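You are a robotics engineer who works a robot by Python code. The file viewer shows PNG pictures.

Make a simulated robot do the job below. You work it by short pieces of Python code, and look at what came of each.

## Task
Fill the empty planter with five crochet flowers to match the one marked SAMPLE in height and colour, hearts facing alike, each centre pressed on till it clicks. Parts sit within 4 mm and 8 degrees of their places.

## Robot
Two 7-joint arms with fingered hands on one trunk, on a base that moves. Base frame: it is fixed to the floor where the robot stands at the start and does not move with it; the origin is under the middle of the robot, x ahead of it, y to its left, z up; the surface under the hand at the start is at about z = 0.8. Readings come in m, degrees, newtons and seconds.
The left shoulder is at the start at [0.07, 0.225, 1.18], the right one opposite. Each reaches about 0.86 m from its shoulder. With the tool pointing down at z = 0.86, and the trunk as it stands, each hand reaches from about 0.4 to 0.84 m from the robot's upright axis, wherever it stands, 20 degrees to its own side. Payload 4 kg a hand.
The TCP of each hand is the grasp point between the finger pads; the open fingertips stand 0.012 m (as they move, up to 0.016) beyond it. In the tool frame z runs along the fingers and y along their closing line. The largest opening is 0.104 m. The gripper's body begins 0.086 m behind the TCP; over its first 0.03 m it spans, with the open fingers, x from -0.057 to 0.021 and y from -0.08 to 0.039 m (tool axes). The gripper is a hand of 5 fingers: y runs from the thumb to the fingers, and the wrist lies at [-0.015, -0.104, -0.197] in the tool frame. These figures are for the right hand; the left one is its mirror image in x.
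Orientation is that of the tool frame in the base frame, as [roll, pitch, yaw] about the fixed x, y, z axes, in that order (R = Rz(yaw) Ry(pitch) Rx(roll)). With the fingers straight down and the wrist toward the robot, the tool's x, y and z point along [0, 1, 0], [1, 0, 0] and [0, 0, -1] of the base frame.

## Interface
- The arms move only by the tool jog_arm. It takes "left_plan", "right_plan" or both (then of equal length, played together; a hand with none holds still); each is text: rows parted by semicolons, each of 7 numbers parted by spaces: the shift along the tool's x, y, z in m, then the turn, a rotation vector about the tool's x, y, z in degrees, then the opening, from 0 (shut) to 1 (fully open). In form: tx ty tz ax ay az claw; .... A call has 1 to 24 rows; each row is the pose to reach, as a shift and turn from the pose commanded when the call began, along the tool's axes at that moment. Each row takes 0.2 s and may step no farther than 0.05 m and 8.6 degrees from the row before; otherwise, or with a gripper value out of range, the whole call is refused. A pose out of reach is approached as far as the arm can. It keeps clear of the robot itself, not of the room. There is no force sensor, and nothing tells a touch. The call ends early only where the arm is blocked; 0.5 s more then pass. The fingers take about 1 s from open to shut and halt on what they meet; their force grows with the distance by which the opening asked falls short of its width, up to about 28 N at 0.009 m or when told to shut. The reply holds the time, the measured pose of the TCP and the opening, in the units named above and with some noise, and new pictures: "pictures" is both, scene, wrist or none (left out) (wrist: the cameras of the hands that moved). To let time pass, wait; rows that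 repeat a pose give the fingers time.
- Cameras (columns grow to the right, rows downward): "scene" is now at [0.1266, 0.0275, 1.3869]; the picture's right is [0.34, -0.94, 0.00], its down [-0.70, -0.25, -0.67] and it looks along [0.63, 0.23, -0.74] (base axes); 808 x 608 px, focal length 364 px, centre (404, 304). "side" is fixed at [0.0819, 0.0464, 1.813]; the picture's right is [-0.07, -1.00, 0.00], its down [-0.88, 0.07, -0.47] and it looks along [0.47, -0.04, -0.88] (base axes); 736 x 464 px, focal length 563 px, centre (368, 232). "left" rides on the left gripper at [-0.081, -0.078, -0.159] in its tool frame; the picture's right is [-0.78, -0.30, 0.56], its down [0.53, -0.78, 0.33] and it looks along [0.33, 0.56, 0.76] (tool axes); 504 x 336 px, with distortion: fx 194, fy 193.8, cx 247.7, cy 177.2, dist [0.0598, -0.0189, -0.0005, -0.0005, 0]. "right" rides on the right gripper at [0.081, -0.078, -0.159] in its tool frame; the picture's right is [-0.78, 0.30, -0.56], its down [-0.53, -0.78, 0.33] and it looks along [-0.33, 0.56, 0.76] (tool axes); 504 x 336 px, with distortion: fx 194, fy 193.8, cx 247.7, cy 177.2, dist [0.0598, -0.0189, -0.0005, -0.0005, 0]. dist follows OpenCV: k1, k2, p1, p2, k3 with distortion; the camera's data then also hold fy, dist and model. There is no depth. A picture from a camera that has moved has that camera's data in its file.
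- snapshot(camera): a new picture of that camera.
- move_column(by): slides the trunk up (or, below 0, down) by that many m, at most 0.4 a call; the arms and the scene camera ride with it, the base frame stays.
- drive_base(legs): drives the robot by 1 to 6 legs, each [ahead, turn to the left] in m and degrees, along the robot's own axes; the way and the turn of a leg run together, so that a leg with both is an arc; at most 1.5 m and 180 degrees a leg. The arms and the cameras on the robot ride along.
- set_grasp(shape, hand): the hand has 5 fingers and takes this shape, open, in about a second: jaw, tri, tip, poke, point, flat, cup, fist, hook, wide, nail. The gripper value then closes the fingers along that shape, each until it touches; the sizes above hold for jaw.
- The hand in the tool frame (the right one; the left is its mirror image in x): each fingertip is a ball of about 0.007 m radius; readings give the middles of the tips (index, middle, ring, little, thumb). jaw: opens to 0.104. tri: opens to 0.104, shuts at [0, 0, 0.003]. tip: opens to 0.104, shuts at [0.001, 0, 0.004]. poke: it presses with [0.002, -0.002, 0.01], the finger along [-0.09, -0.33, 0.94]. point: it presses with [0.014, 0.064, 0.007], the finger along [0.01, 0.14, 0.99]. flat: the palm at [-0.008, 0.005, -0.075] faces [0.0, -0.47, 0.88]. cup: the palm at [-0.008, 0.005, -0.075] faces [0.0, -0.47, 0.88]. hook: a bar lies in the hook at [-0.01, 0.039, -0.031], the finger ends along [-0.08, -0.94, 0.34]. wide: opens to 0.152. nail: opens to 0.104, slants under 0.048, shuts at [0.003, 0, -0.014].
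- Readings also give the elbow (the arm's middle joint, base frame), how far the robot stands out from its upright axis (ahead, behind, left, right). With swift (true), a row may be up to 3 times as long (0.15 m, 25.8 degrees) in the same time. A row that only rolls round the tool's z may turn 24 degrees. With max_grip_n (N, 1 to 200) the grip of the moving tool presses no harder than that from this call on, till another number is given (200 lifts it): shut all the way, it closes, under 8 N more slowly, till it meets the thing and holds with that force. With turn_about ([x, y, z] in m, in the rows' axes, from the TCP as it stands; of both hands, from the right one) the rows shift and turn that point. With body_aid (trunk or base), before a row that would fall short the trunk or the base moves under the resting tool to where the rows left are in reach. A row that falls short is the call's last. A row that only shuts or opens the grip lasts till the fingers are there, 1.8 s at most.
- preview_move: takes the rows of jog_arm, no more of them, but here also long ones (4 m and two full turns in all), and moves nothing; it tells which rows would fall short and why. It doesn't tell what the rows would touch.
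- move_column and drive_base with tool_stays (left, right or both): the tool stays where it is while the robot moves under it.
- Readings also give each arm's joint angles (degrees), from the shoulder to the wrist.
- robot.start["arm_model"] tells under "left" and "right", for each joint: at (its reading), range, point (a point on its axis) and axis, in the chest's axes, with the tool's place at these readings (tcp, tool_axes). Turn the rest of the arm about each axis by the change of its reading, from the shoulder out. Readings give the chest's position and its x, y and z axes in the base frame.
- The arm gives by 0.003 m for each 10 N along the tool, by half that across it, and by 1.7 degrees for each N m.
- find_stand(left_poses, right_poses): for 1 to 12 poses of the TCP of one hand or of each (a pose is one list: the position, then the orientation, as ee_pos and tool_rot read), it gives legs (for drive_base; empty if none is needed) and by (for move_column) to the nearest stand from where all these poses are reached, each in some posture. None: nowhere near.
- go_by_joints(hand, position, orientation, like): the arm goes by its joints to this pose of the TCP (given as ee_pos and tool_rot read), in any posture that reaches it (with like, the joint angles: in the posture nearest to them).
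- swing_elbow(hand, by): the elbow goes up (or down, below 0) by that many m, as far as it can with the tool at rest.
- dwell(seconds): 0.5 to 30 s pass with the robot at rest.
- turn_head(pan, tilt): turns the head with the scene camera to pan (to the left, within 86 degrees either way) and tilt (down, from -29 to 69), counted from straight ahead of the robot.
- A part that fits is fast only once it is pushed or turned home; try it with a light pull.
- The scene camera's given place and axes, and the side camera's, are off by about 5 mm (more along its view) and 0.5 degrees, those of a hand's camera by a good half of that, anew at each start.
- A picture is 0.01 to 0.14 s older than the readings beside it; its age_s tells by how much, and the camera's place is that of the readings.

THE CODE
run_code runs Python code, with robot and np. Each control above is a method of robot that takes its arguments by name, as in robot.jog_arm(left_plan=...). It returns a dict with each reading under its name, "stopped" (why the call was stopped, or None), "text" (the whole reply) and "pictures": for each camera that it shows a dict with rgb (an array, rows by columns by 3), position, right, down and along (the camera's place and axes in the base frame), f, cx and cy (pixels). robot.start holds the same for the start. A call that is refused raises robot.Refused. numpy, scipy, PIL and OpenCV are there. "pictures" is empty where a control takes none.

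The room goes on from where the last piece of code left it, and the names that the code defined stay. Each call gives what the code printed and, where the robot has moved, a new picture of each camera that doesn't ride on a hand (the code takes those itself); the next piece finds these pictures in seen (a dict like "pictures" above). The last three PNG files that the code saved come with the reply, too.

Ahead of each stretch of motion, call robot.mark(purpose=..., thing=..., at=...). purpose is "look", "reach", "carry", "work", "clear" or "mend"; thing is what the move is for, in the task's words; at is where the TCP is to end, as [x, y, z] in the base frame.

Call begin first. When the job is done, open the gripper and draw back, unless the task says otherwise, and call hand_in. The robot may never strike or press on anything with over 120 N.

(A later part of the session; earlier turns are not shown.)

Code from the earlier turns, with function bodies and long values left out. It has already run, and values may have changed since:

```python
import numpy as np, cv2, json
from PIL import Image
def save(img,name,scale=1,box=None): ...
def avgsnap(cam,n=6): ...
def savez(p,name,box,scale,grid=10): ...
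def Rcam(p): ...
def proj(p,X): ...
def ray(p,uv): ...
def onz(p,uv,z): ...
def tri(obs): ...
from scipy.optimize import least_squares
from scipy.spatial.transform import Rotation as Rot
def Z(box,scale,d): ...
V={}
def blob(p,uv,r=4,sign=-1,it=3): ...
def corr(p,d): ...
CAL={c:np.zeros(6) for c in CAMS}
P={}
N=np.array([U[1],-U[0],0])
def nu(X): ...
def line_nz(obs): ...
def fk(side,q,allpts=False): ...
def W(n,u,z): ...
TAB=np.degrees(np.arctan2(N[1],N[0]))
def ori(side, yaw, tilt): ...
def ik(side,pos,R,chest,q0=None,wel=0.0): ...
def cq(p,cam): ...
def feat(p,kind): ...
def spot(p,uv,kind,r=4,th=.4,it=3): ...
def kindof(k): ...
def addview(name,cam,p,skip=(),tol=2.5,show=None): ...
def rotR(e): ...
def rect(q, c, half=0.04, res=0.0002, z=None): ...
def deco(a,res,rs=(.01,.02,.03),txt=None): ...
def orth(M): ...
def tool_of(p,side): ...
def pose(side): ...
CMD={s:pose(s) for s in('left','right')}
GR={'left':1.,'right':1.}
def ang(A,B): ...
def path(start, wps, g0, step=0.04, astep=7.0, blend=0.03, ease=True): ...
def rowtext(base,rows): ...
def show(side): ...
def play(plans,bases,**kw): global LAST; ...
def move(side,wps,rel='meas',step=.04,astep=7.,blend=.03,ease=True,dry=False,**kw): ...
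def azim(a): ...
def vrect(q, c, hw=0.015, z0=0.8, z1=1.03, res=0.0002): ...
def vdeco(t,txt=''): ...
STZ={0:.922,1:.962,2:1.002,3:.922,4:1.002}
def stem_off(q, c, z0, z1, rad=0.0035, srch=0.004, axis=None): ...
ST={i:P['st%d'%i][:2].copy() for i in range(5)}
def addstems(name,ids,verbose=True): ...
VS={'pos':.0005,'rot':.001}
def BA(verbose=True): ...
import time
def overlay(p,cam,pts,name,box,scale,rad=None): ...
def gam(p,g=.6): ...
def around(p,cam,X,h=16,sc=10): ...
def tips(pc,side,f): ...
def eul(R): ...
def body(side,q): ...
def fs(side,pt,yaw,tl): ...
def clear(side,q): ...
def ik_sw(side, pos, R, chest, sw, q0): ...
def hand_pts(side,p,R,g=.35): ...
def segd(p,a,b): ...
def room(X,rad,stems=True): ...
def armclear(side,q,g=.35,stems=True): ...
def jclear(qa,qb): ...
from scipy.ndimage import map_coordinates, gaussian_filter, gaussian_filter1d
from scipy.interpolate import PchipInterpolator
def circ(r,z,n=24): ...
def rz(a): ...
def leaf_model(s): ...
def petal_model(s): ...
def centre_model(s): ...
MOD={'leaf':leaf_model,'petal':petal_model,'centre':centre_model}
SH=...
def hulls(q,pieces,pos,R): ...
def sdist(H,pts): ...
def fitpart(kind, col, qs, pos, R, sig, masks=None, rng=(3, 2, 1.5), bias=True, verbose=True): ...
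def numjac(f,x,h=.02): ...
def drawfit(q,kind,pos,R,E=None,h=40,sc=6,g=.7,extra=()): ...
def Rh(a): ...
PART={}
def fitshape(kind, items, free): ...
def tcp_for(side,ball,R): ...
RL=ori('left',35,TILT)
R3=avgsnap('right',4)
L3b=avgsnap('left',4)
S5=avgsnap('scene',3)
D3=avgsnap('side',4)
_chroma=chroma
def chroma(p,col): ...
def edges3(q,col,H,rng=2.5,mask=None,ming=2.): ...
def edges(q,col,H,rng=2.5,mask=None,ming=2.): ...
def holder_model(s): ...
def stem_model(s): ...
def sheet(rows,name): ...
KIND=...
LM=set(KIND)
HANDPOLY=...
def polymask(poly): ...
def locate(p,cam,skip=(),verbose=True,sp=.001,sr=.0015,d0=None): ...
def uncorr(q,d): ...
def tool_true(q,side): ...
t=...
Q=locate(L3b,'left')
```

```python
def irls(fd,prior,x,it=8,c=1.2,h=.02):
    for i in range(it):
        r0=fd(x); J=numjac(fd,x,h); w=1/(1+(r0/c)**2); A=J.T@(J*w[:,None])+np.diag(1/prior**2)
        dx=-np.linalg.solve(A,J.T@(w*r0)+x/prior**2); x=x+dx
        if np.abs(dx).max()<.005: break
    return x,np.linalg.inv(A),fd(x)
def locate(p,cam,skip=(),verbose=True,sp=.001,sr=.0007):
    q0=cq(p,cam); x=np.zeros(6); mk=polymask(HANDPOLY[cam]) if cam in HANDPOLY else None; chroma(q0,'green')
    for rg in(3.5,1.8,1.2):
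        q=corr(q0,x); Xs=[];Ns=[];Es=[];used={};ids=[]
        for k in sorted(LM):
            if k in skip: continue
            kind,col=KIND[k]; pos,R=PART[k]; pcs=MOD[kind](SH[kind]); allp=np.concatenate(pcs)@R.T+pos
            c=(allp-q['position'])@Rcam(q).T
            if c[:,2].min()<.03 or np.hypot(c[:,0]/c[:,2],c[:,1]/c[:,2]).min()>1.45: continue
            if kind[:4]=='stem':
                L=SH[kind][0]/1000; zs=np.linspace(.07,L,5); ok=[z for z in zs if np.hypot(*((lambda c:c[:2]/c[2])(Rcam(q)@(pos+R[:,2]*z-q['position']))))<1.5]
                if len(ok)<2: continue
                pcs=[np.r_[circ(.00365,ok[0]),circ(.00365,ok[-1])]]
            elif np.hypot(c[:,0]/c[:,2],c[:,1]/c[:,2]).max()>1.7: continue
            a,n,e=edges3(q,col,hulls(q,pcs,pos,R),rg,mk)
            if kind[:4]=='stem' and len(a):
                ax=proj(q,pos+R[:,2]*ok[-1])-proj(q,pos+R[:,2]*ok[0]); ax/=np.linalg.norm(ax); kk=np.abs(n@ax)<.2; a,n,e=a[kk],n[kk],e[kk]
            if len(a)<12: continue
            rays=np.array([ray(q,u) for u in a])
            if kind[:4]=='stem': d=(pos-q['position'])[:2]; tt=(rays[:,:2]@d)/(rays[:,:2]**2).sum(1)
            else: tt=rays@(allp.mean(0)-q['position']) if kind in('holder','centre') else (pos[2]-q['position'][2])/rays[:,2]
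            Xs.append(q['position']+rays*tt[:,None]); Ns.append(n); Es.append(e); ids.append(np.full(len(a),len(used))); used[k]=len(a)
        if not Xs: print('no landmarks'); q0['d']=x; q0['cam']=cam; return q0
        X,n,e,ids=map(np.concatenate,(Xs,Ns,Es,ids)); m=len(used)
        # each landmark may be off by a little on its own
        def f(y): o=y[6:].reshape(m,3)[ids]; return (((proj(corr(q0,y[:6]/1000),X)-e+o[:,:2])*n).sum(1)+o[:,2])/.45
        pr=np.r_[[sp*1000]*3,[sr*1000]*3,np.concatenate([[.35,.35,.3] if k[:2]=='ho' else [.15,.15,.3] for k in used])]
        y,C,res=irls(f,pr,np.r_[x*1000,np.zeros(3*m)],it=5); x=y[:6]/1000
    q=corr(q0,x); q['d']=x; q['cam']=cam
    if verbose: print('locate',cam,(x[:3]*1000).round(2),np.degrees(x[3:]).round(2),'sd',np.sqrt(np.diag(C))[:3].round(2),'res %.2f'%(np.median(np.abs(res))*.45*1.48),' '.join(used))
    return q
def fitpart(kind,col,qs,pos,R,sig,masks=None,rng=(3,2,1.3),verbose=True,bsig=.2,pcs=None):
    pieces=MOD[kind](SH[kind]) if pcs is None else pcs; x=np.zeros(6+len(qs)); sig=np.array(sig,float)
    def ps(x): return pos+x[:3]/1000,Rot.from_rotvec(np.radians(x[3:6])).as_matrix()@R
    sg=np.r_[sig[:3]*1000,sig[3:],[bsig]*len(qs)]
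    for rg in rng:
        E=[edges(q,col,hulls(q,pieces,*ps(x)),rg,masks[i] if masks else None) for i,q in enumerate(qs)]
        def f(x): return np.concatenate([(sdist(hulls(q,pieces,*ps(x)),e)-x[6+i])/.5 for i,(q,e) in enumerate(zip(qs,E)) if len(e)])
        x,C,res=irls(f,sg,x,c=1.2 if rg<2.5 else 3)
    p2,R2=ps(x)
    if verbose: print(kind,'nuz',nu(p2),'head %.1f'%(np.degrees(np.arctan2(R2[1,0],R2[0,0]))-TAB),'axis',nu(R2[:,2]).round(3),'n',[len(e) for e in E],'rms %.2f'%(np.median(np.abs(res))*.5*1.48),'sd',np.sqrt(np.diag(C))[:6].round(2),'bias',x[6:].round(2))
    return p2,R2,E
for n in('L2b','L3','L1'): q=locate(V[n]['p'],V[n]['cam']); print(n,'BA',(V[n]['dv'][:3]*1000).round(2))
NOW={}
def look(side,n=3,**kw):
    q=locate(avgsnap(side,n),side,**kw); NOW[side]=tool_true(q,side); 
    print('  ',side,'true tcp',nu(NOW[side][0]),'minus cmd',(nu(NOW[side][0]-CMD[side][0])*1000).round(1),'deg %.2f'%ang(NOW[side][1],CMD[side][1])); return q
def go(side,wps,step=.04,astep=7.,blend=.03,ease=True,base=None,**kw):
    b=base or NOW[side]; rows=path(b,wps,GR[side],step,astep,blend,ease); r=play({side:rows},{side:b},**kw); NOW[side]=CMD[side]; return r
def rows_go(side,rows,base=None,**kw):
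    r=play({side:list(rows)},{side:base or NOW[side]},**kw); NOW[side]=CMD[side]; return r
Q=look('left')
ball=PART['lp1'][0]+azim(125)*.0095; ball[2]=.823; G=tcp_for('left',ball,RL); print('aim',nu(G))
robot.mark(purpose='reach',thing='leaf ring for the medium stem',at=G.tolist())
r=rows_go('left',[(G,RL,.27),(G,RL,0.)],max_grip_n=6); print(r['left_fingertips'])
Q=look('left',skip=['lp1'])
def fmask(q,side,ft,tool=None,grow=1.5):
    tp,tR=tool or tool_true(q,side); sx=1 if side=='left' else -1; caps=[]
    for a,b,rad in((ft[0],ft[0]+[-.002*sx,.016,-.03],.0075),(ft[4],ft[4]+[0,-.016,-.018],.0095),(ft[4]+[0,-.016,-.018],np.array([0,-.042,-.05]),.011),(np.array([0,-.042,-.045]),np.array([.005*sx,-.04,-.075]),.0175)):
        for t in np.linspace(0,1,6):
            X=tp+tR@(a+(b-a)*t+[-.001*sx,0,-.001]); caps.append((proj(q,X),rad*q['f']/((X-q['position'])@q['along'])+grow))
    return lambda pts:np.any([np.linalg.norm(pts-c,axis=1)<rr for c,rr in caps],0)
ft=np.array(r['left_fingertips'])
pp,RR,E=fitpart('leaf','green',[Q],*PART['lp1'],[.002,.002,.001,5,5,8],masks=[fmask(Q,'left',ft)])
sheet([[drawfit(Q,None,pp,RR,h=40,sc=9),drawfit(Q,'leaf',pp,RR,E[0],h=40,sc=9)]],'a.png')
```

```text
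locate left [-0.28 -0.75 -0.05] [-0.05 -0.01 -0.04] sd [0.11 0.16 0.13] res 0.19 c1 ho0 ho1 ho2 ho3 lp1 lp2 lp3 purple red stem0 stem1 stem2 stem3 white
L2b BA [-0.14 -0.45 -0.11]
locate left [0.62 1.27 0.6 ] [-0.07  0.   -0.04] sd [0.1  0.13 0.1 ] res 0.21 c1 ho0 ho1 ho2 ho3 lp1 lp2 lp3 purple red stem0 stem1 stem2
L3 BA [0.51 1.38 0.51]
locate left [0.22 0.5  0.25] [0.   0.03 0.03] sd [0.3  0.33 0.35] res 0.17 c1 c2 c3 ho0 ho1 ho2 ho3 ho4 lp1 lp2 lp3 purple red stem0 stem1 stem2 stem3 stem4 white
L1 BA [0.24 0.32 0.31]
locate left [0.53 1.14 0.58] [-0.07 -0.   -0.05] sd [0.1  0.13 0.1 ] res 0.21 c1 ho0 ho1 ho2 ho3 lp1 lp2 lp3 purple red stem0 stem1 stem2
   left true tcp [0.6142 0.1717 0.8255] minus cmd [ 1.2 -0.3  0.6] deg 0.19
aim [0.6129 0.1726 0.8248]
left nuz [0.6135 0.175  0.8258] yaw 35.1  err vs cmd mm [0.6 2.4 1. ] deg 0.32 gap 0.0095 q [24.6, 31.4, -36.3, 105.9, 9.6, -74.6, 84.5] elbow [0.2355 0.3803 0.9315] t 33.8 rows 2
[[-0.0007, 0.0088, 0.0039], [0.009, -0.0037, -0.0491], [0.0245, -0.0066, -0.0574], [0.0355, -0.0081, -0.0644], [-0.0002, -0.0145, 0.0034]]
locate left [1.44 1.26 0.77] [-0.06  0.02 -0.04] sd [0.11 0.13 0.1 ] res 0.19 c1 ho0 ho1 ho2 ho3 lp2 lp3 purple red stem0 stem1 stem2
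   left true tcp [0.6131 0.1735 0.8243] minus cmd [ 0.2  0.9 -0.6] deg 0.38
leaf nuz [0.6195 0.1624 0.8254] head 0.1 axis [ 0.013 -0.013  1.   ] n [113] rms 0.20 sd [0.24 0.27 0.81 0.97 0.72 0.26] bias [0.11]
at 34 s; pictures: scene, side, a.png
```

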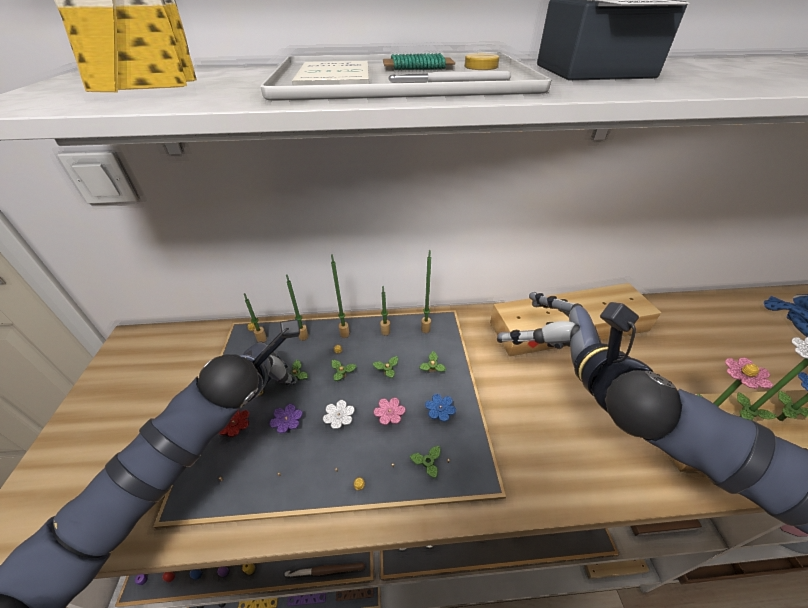

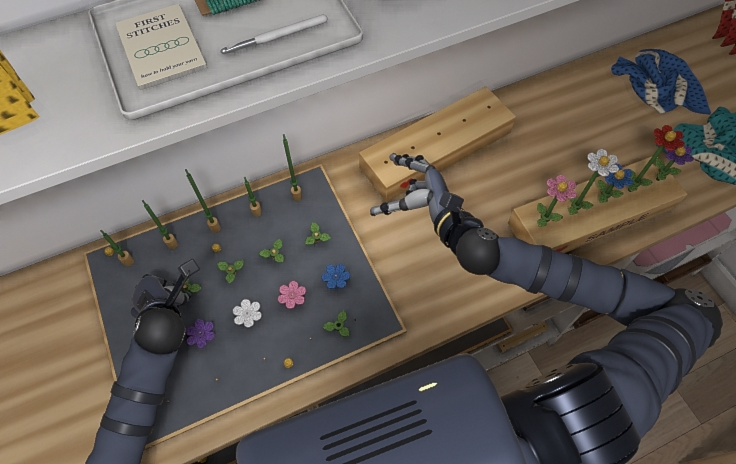

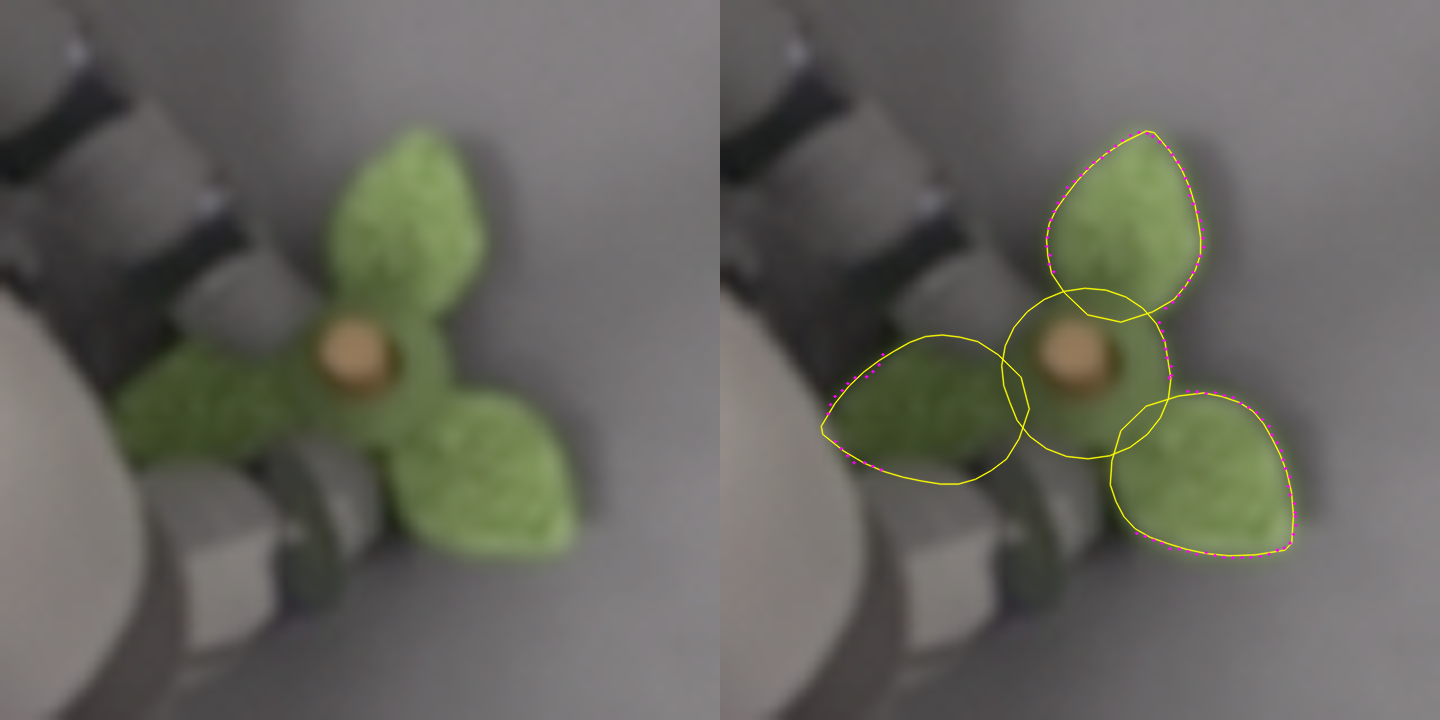

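```python
def to_tool(side,pp,RR): tp,tR=NOW[side]; return tR.T@(pp-tp),tR.T@RR
def to_world(side,ih,tool=None): tp,tR=tool or NOW[side]; return tp+tR@ih[0],tR@ih[1]
IH=to_tool('left',pp,RR); LM.discard('lp1'); print(IH[0])
c=CMD['left']; robot.mark(purpose='carry',thing='leaf ring for the medium stem',at=(c[0]+[0,0,.035]).tolist())
r=rows_go('left',[(c[0]+[0,0,dz],c[1],0.) for dz in(.005,.012,.022,.035)],base=c); ft=np.array(r['left_fingertips']); print(ft[[0,4]])
Q=look('left'); QS=locate(avgsnap('scene',4),'scene')
pp,RR,E=fitpart('leaf','green',[Q],*to_world('left',IH),[.002,.002,.001,5,5,8],masks=[fmask(Q,'left',ft)]); print(to_tool('left',pp,RR)[0])
sheet([[drawfit(Q,None,pp,RR,h=40,sc=7),drawfit(Q,'leaf',pp,RR,E[0],h=40,sc=7)],[drawfit(QS,None,pp,RR,h=28,sc=10),drawfit(QS,'leaf',pp,RR,h=28,sc=10)]],'a.png')
```

```text
[-0.0121 -0.0012  0.0044]
left nuz [0.6129 0.1717 0.859 ] yaw 35.1  err vs cmd mm [ 0.  -1.  -0.8] deg 0.42 gap 0.0075 q [27.1, 31.6, -34.7, 109.3, 12.2, -79.9, 83.2] elbow [0.2463 0.3833 0.9363] t 35.6 rows 4
[[-0.0007  0.0088  0.0039]
 [ 0.0006 -0.0129  0.0029]]
locate left [-1.11 -0.63  0.15] [-0.04 -0.01  0.  ] sd [0.11 0.14 0.12] res 0.20 c1 ho0 ho1 ho2 ho3 lp2 lp3 purple red stem0 stem1 stem2 stem3 white
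   left true tcp [0.6131 0.1728 0.8595] minus cmd [ 0.2  0.2 -0.4] deg 0.43
locate scene [0.07 0.11 0.09] [-0.01  0.    0.  ] sd [0.4  0.43 0.36] res 0.12 blue c1 c2 c3 c4 ho0 ho1 ho2 ho3 ho4 lp2 lp3 lp4 pink purple red stem0 stem1 stem2 stem3 stem4 white
leaf nuz [0.6195 0.1612 0.86  ] head -0.4 axis [-0.005 -0.002  1.   ] n [120] rms 0.22 sd [0.23 0.26 0.79 0.98 0.71 0.24] bias [0.02]
[-0.0121 -0.0015  0.0051]
at 37 s; pictures: scene, side, a.png
```

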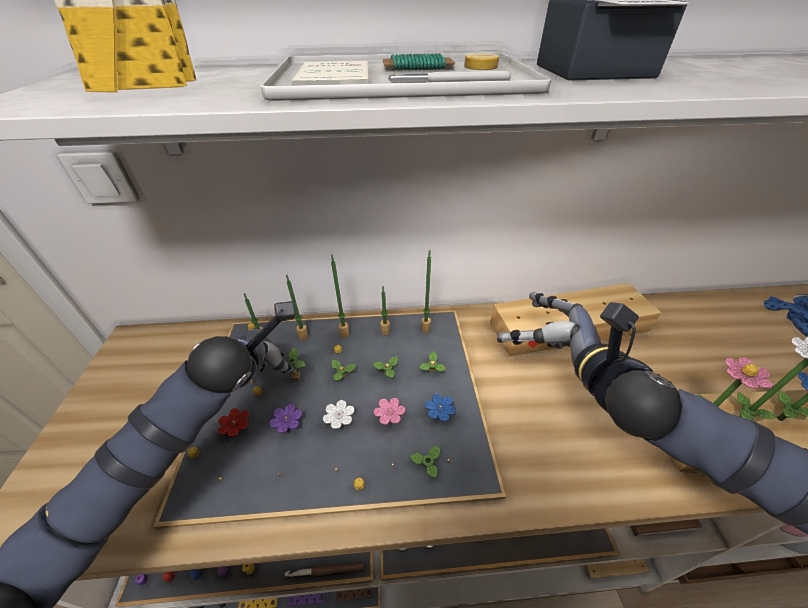

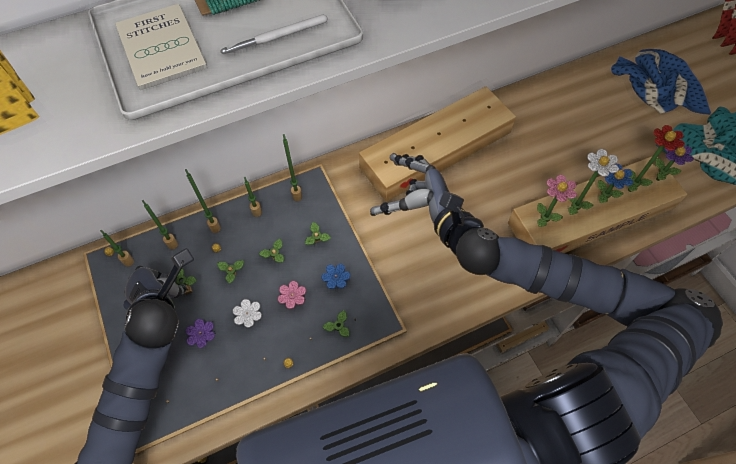

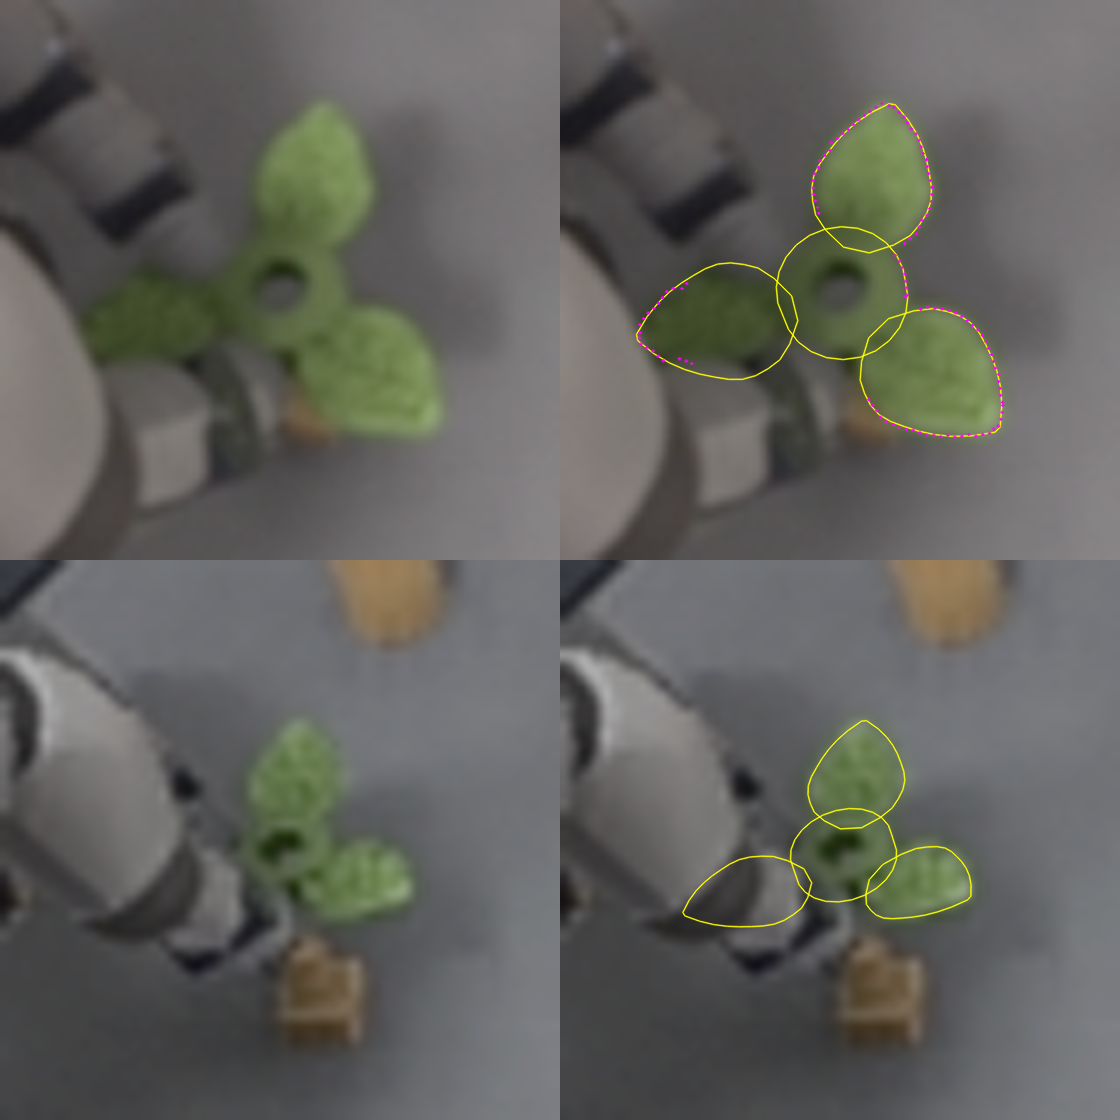

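```python
pp,RR,E=fitpart('leaf','green',[Q,QS],pp,RR,[.002,.002,.002,5,5,8],masks=[fmask(Q,'left',ft),lambda p:p[:,0]<proj(QS,pp)[0]-3])
IH=to_tool('left',pp,RR); print(IH[0])
def tool_for(ih,pos,R): Rt=R@ih[1].T; return pos-Rt@ih[0],Rt
def tool_at(ih,pos,Rt): return pos-Rt@ih[0],Rt
T=tool_for(IH,np.r_[ST[1],.993],Rh(8)); print(nu(T[0]),ang(T[1],ori('left',43,25)))
robot.mark(purpose='carry',thing='leaf ring onto the medium stem',at=T[0].tolist())
r=go('left',[(T[0]-N*.06+[0,0,.006],T[1],0.),(T[0],T[1],0.)],step=.03,blend=.04); ft=np.array(r['left_fingertips']); print(ft[[0,4]])
def others(): 
    return locate(avgsnap('scene',4),'scene',skip=SKIP),locate(avgsnap('right',4),'right',skip=SKIP)
SKIP=['stem1']
Q=look('left',skip=SKIP); QS,QR=others()
pp,RR,E=fitpart('leaf','green',[Q],*to_world('left',IH),[.001,.001,.0005,3,3,5],masks=[fmask(Q,'left',ft)]); print(to_tool('left',pp,RR)[0])
ax=[np.array([np.r_[ST[1],z] for z in(.90,.98)])]
sheet([[drawfit(Q,None,pp,RR,h=40,sc=7),drawfit(Q,'leaf',pp,RR,E[0],h=40,sc=7,extra=ax)],[drawfit(QS,'leaf',pp,RR,h=28,sc=10,extra=ax),drawfit(QR,'leaf',pp,RR,h=28,sc=10,extra=ax)]],'a.png'); savez(Q,'b.png',(0,0,504,336),3,20)
```

```text
leaf nuz [0.6196 0.1613 0.8597] head -0.4 axis [-0.008 -0.002  1.   ] n [120, 44] rms 0.18 sd [0.16 0.19 0.5  0.75 0.66 0.22] bias [ 0.04 -0.02]
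[-0.012  -0.0014  0.0054]
[0.7217 0.1738 0.9928] 0.937819332409607
left nuz [0.7213 0.1731 0.994 ] yaw 43.4  err vs cmd mm [-0.3 -0.7  1.2] deg 0.20 gap 0.0062 q [53.2, 20.8, -33.7, 89.4, 15.3, -92.3, 79.5] elbow [0.3592 0.326  1.0099] t 39.9 rows 9
[[-0.0012  0.0098  0.0056]
 [ 0.0006 -0.0129  0.0029]]
locate left [0.58 0.13 0.69] [-0.03 -0.01 -0.03] sd [0.26 0.29 0.39] res 0.19 c1 c2 ho1 ho2 ho3 ho4 stem2 stem3
   left true tcp [0.7217 0.1727 0.9932] minus cmd [ 0.  -1.1  0.5] deg 0.16
locate scene [0.09 0.17 0.13] [-0.  0. -0.] sd [0.4  0.43 0.36] res 0.12 blue c1 c2 c3 c4 ho0 ho1 ho2 ho3 ho4 lp2 lp3 lp4 pink purple red stem0 stem2 stem3 stem4 white
locate right [ 0.06  0.28 -0.25] [0.   0.01 0.01] sd [0.3  0.41 0.58] res 0.19 ho1 ho2 ho3 ho4 lp3 lp4 stem2 stem3 stem4
leaf nuz [0.7298 0.1615 0.9936] head 7.4 axis [0.01  0.053 0.999] n [105] rms 0.40 sd [0.15 0.18 0.47 0.9  0.74 0.26] bias [-0.18]
[-0.0125 -0.0018  0.0055]
at 44 s; pictures: scene, side, a.png, b.png
```

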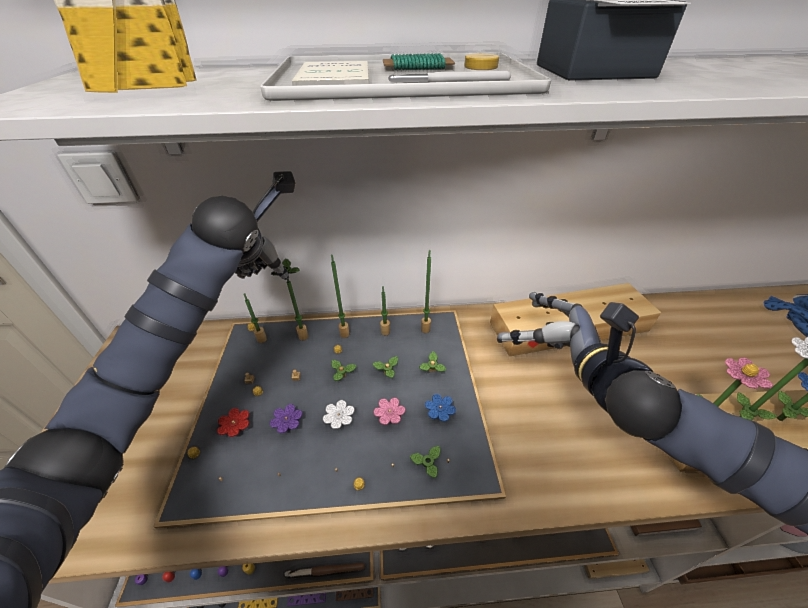

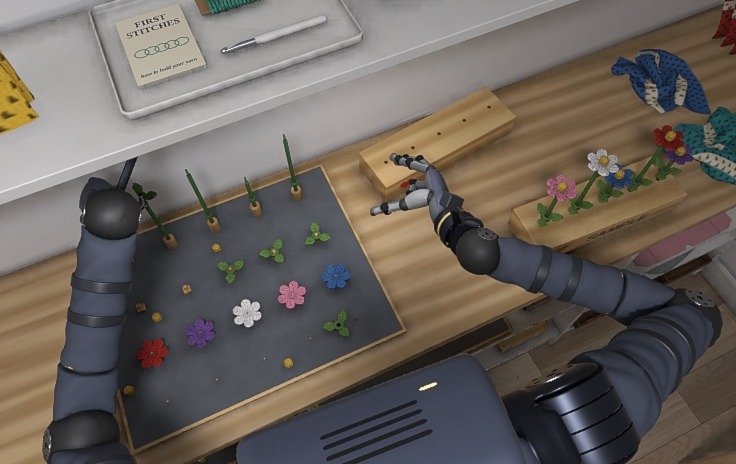

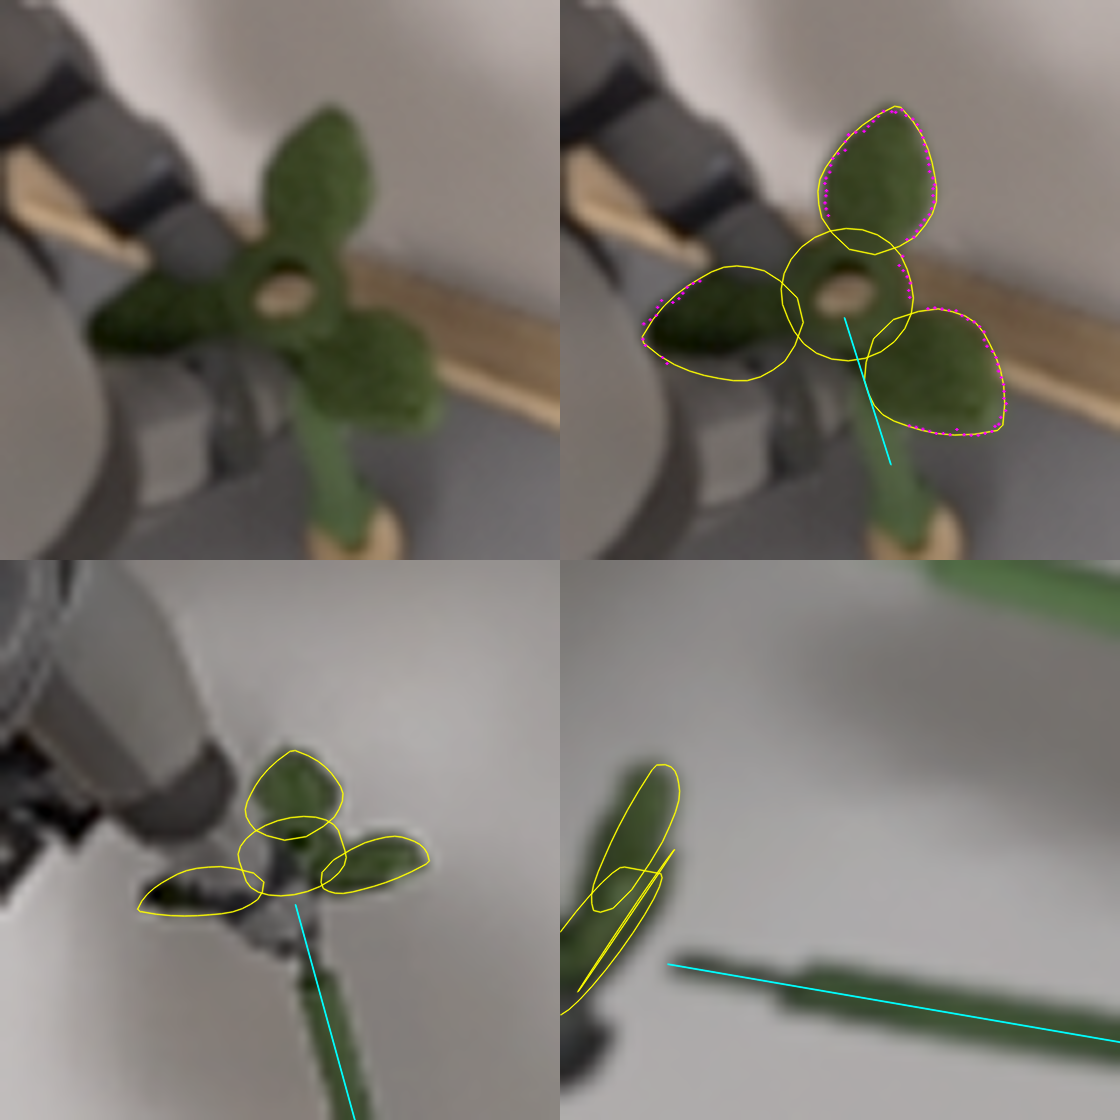

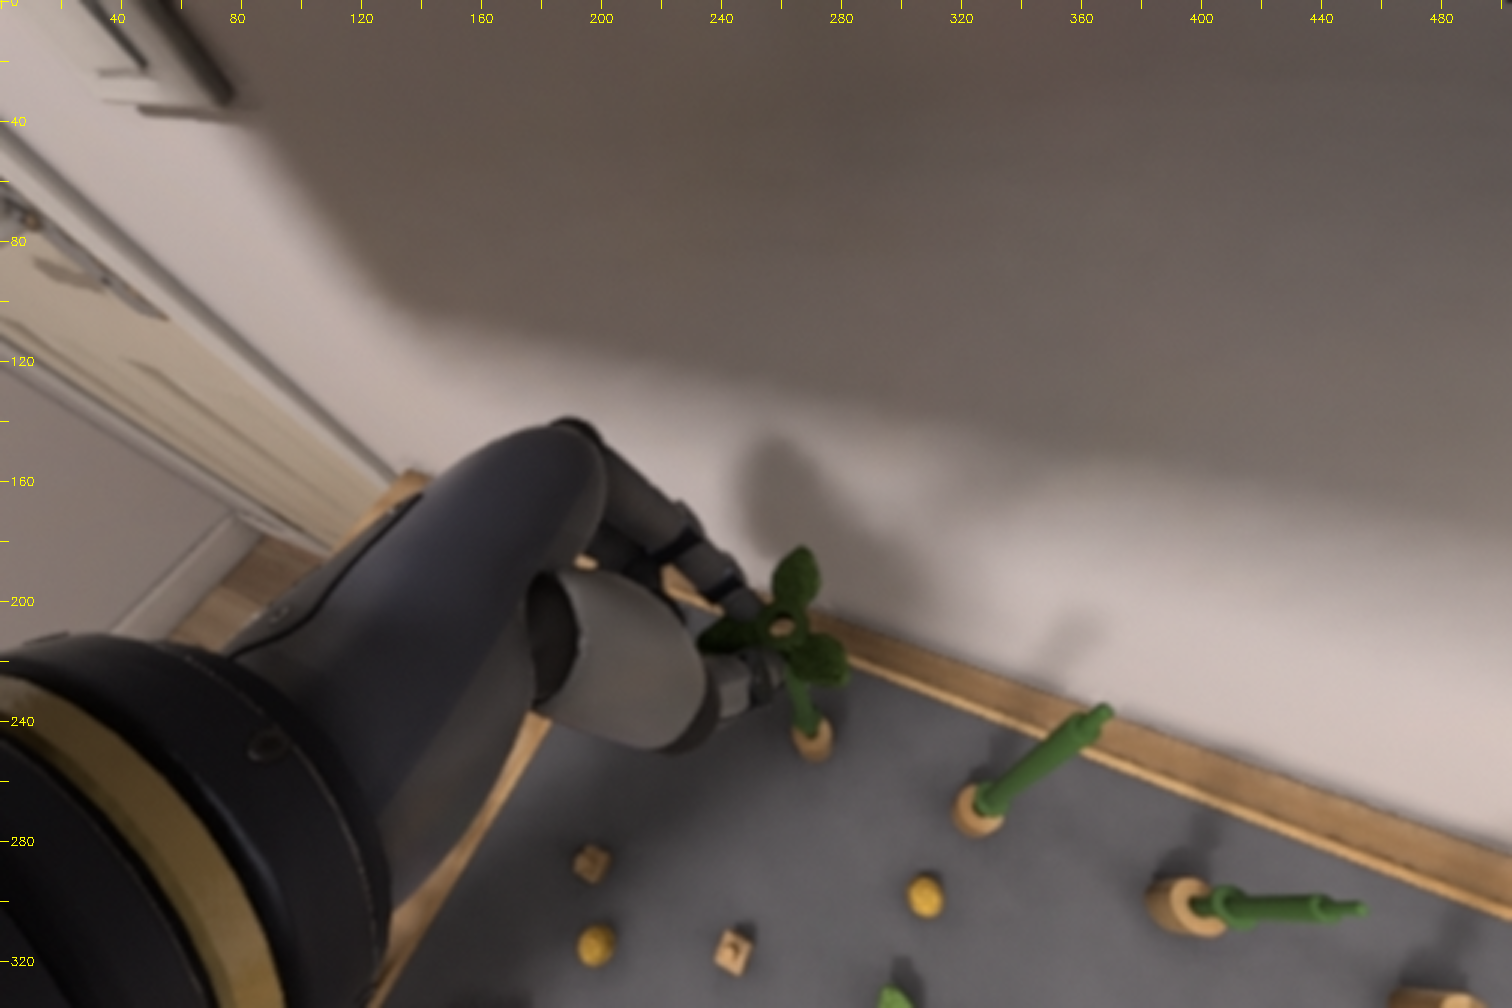

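```python
_edges3=edges3
def edges3(q,col,H,rng=2.5,mask=None,ming=2.):
    a,n,e=_edges3(q,col,H,rng,mask,ming)
    if not len(a) or rng>2.5: return a,n,e
    t=np.arange(-2.5,2.51,.1); S=e[:,None]+n[:,None]*t[None,:,None]; I=q['rgb'].astype(float)
    pr=np.stack([map_coordinates(I[...,c],[S[...,1],S[...,0]],order=3,mode='nearest') for c in range(3)],-1)
    d=pr[:,3:8].mean(1)-pr[:,-8:-3].mean(1); d/=np.linalg.norm(d,axis=1)[:,None]+1e-6
    g=-gaussian_filter1d((pr*d[:,None]).sum(2),4,axis=1,order=1,mode='nearest'); j=np.argmax(g[:,12:-12],1)+12; k=(j>12)&(j<len(t)-13)
    return a[k],n[k],(e+n*t[j][:,None])[k]
Q=look('left',skip=SKIP)
mR=lambda p:p[:,1]>322
pp,RR,E=fitpart('leaf','green',[Q],*to_world('left',IH),[.001,.001,.0005,3,3,5],masks=[fmask(Q,'left',ft)]); print(to_tool('left',pp,RR)[0])
pp,RR,E=fitpart('leaf','green',[Q,QS,QR],*to_world('left',IH),[.001,.001,.001,3,3,5],masks=[fmask(Q,'left',ft),lambda p:p[:,0]<proj(QS,pp)[0]-1,mR]); print(to_tool('left',pp,RR)[0], nu(pp)-nu(np.r_[ST[1],0]))
for q in(Q,QS,QR):
    o=stem_off(q,np.r_[ST[1],0],.90,.91); print(o and np.round(o[:2],4))
sheet([[drawfit(Q,'leaf',pp,RR,E[0],h=35,sc=8,extra=ax+[pp+circ(.004,0)@RR.T]),drawfit(QS,'leaf',pp,RR,E[1],h=20,sc=14,extra=ax),drawfit(QR,'leaf',pp,RR,E[2],h=20,sc=14,extra=ax)]],'a.png')
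```

```text
locate left [0.6  0.01 0.2 ] [-0.02  0.02 -0.01] sd [0.26 0.29 0.39] res 0.20 c1 c2 ho1 ho2 ho3 ho4 stem2 stem3
   left true tcp [0.7217 0.1726 0.9935] minus cmd [ 0.  -1.2  0.7] deg 0.18
leaf nuz [0.73   0.1617 0.9938] head 7.4 axis [-0.001  0.033  0.999] n [97] rms 0.26 sd [0.15 0.2  0.46 1.15 0.78 0.33] bias [-0.08]
[-0.0124 -0.0015  0.0055]
leaf nuz [0.7299 0.1616 0.9938] head 7.6 axis [-0.026  0.011  1.   ] n [96, 32, 27] rms 0.30 sd [0.1  0.15 0.23 0.65 0.68 0.28] bias [-0.14 -0.06  0.44]
[-0.0125 -0.0016  0.0055] [ 0.0002 -0.0017  0.9938]
[0.     0.0075]
[-0.0001  0.0076]
None
at 46 s; pictures: a.png
```

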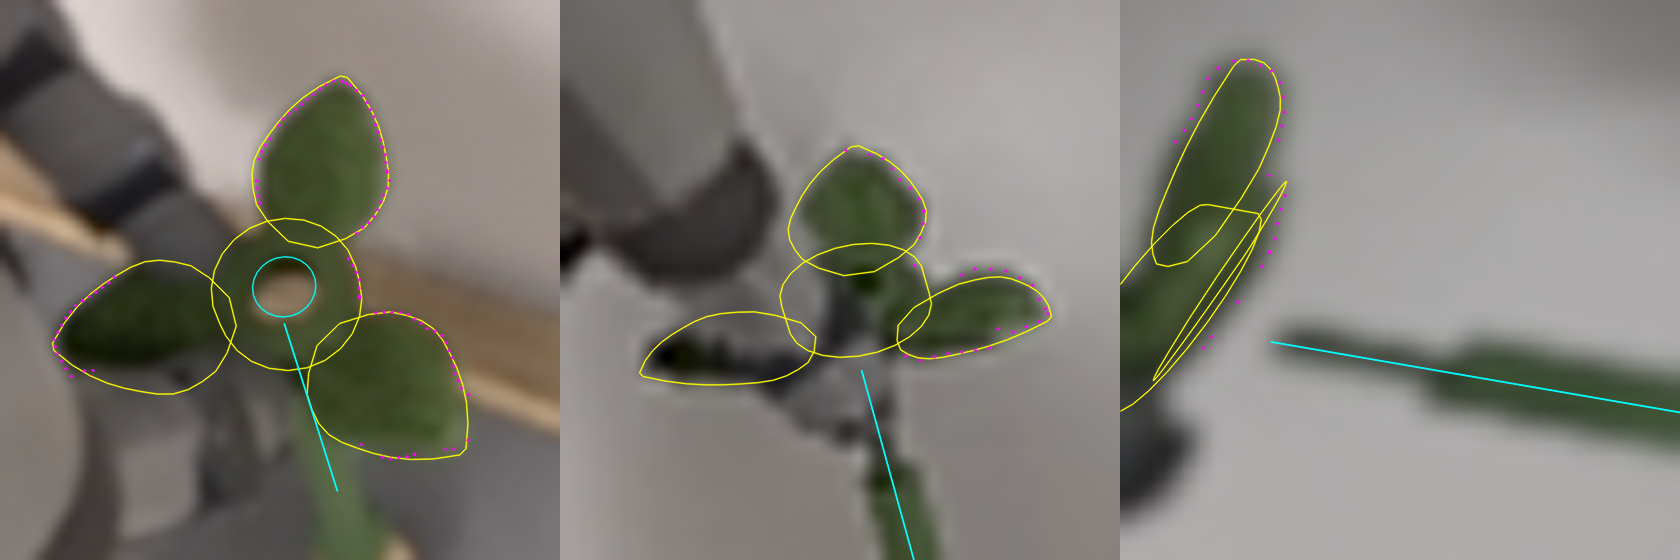

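```python
IH=to_tool('left',pp,RR); Rt=NOW['left'][1]
A=lambda z,d=np.zeros(3):tool_at(IH,np.r_[ST[1],z]+d,Rt)
robot.mark(purpose='carry',thing='leaf ring onto the medium stem',at=A(.972)[0].tolist())
r=rows_go('left',[(*A(z),0.) for z in(.990,.984,.977,.972)]); ft=np.array(r['left_fingertips']); print(ft[[0,4]])
Q=look('left',skip=SKIP); QS,QR=others()
pp,RR,E=fitpart('leaf','green',[Q,QS],*to_world('left',IH),[.001,.001,.0005,3,3,5],masks=[fmask(Q,'left',ft),lambda p:p[:,0]<proj(QS,to_world('left',IH)[0])[0]-1]); print(to_tool('left',pp,RR)[0], nu(pp)-nu(np.r_[ST[1],0]))
sheet([[drawfit(Q,None,pp,RR,h=20,sc=14,g=.5),drawfit(Q,'leaf',pp,RR,E[0],h=35,sc=8,extra=ax+[pp+circ(.004,0)@RR.T])],[drawfit(QS,'leaf',pp,RR,E[1],h=20,sc=14,extra=ax),drawfit(QR,'leaf',pp,RR,h=20,sc=14,extra=ax)]],'a.png')
```

```text
left nuz [0.7212 0.175  0.9723] yaw 43.4  err vs cmd mm [-0.4  0.8  0.6] deg 0.01 gap 0.0063 q [50.8, 21.1, -33.9, 89.1, 14.3, -89.7, 80.0] elbow [0.3528 0.325  0.9988] t 47.0 rows 4
[[-0.0012  0.0098  0.0056]
 [-0.0011 -0.0136  0.003 ]]
locate left [ 0.88 -0.01  0.52] [-0.02  0.   -0.01] sd [0.25 0.28 0.39] res 0.17 c1 c2 ho1 ho2 ho3 stem2 stem3
   left true tcp [0.7217 0.1744 0.9717] minus cmd [ 0.2  0.2 -0. ] deg 0.02
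locate scene [0.04 0.47 0.47] [0.01 0.   0.01] sd [0.4  0.43 0.36] res 0.19 blue c1 c2 c3 c4 ho0 ho1 ho2 ho3 ho4 lp2 lp3 lp4 pink purple red stem0 stem2 stem3 stem4 white
locate right [ 0.02  0.65 -0.02] [ 0.02 -0.01 -0.03] sd [0.3  0.4  0.58] res 0.14 ho1 ho2 ho3 ho4 lp3 lp4 stem2 stem3 stem4
leaf nuz [0.7311 0.1636 0.9711] head 10.1 axis [0.    0.005 1.   ] n [96, 30] rms 0.25 sd [0.13 0.16 0.32 0.8  0.77 0.29] bias [-0.02  0.09]
[-0.0127 -0.0006  0.0065] [0.0013 0.0004 0.9711]
at 51 s; pictures: scene, side, a.png
```

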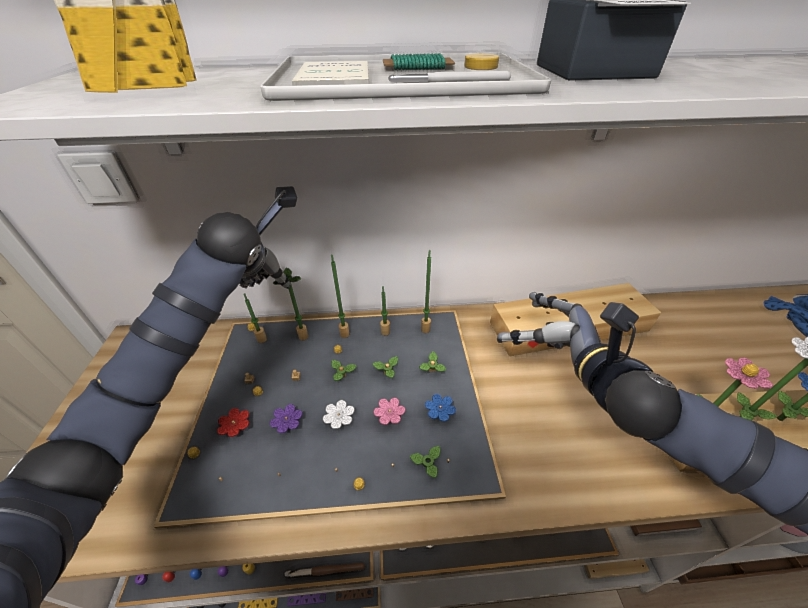

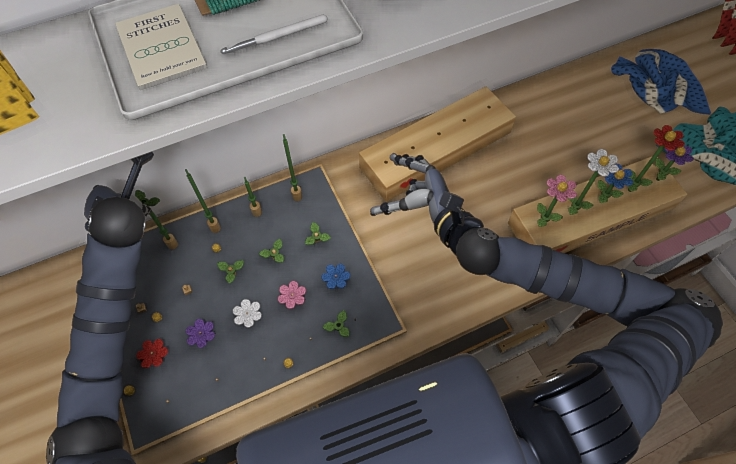

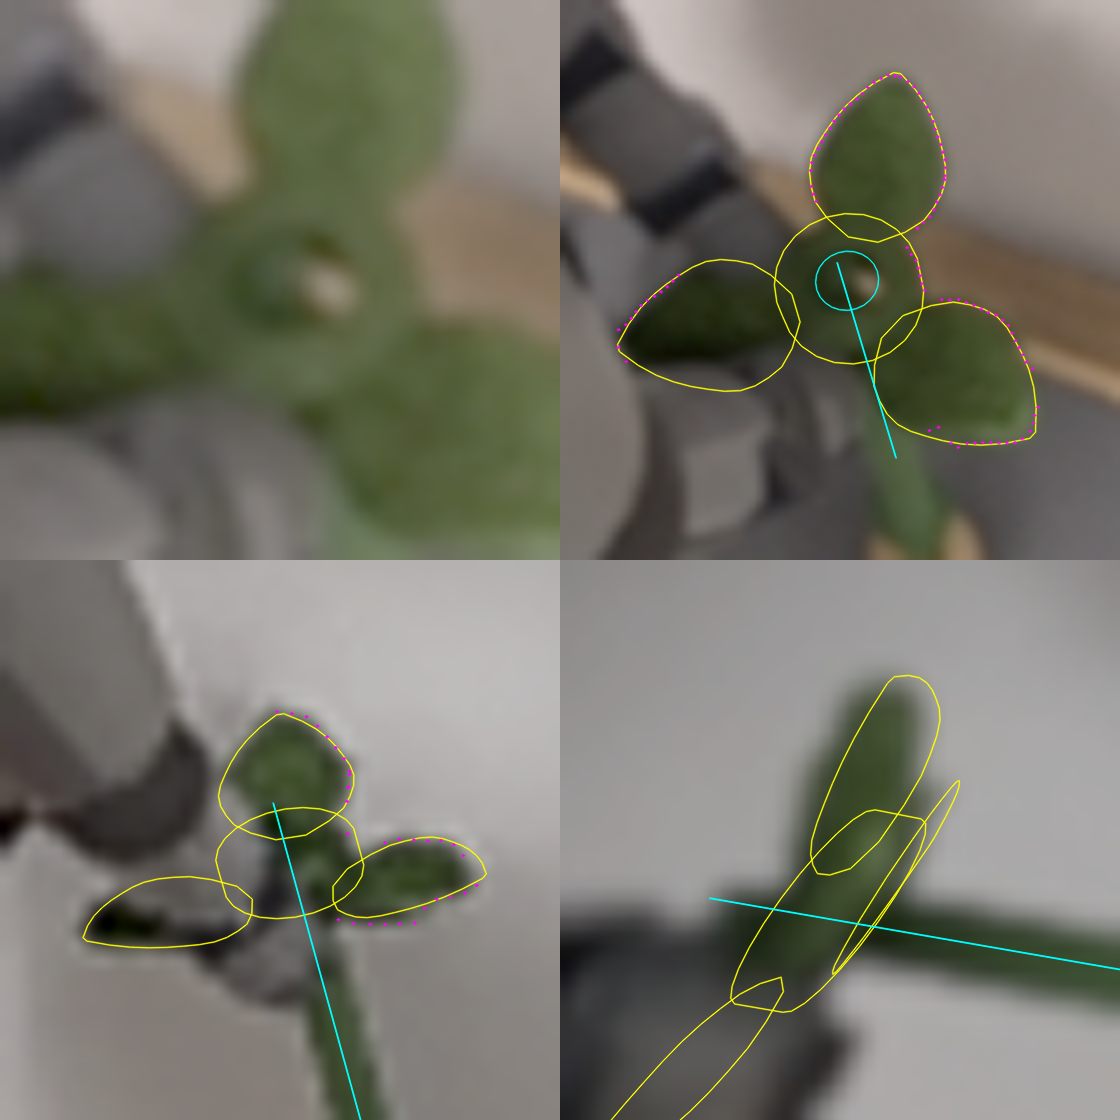

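```python
def leaf_model(s):
    rh,hh,r0,r1,w1,w2,w3,w4,z0,sl,th=s/1000; sl*=1000
    t=np.linspace(0,1,13); w=PchipInterpolator([0,.17,.4,.65,.85,1],[.002,w1,w2,w3,w4,.0005])(t); r=r0+(r1-r0)*t; z=z0+sl*(r-.009)
    ri=r0+(r1-r0-.001)*t
    L=np.r_[np.c_[r,w,z],np.c_[r,-w,z],np.c_[ri,w*.85,z-th/2],np.c_[ri,-w*.85,z-th/2],np.c_[ri,w*.85,z+th/2],np.c_[ri,-w*.85,z+th/2]]
    return [np.r_[circ(rh,0),circ(rh,-hh)]]+[L@rz(120*k).T for k in range(3)]
MOD['leaf']=leaf_model; SH['leaf'][10]=2.0
mR=lambda p:p[:,1]>proj(QR,pp)[1]-3
p1,R1_,E=fitpart('leaf','green',[Q,QS,QR],pp,RR,[.002,.002,.002,3,3,5],masks=[fmask(Q,'left',ft),lambda p:p[:,0]<proj(QS,pp)[0]-1,mR]); print(to_tool('left',p1,R1_)[0], nu(p1)-nu(np.r_[ST[1],0]))
for q,z in((Q,.885),(QS,.89),(QS,.94),(QR,.94)):
    o=stem_off(q,np.r_[ST[1],0],z,z+.01); print(z,o and np.round(o[:2],4))
sheet([[drawfit(Q,'leaf',p1,R1_,E[0],h=20,sc=14,g=.5,extra=ax+[p1+circ(.004,0)@R1_.T]),drawfit(QS,'leaf',p1,R1_,E[1],h=20,sc=14,extra=ax),drawfit(QR,'leaf',p1,R1_,E[2],h=20,sc=14,extra=ax)]],'a.png')
```

```text
leaf nuz [0.7306 0.1632 0.9724] head 10.4 axis [-0.009 -0.002  1.   ] n [97, 25, 23] rms 0.33 sd [0.11 0.14 0.25 0.75 0.77 0.28] bias [-0.13  0.01 -0.05]
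[-0.0132 -0.0012  0.0054] [ 0.0008 -0.      0.9724]
0.885 [0.0001 0.0073]
0.89 [-0.      0.0077]
0.94 [0.0001 0.0073]
0.94 [-0.0001  0.0069]
at 51 s; pictures: a.png
```

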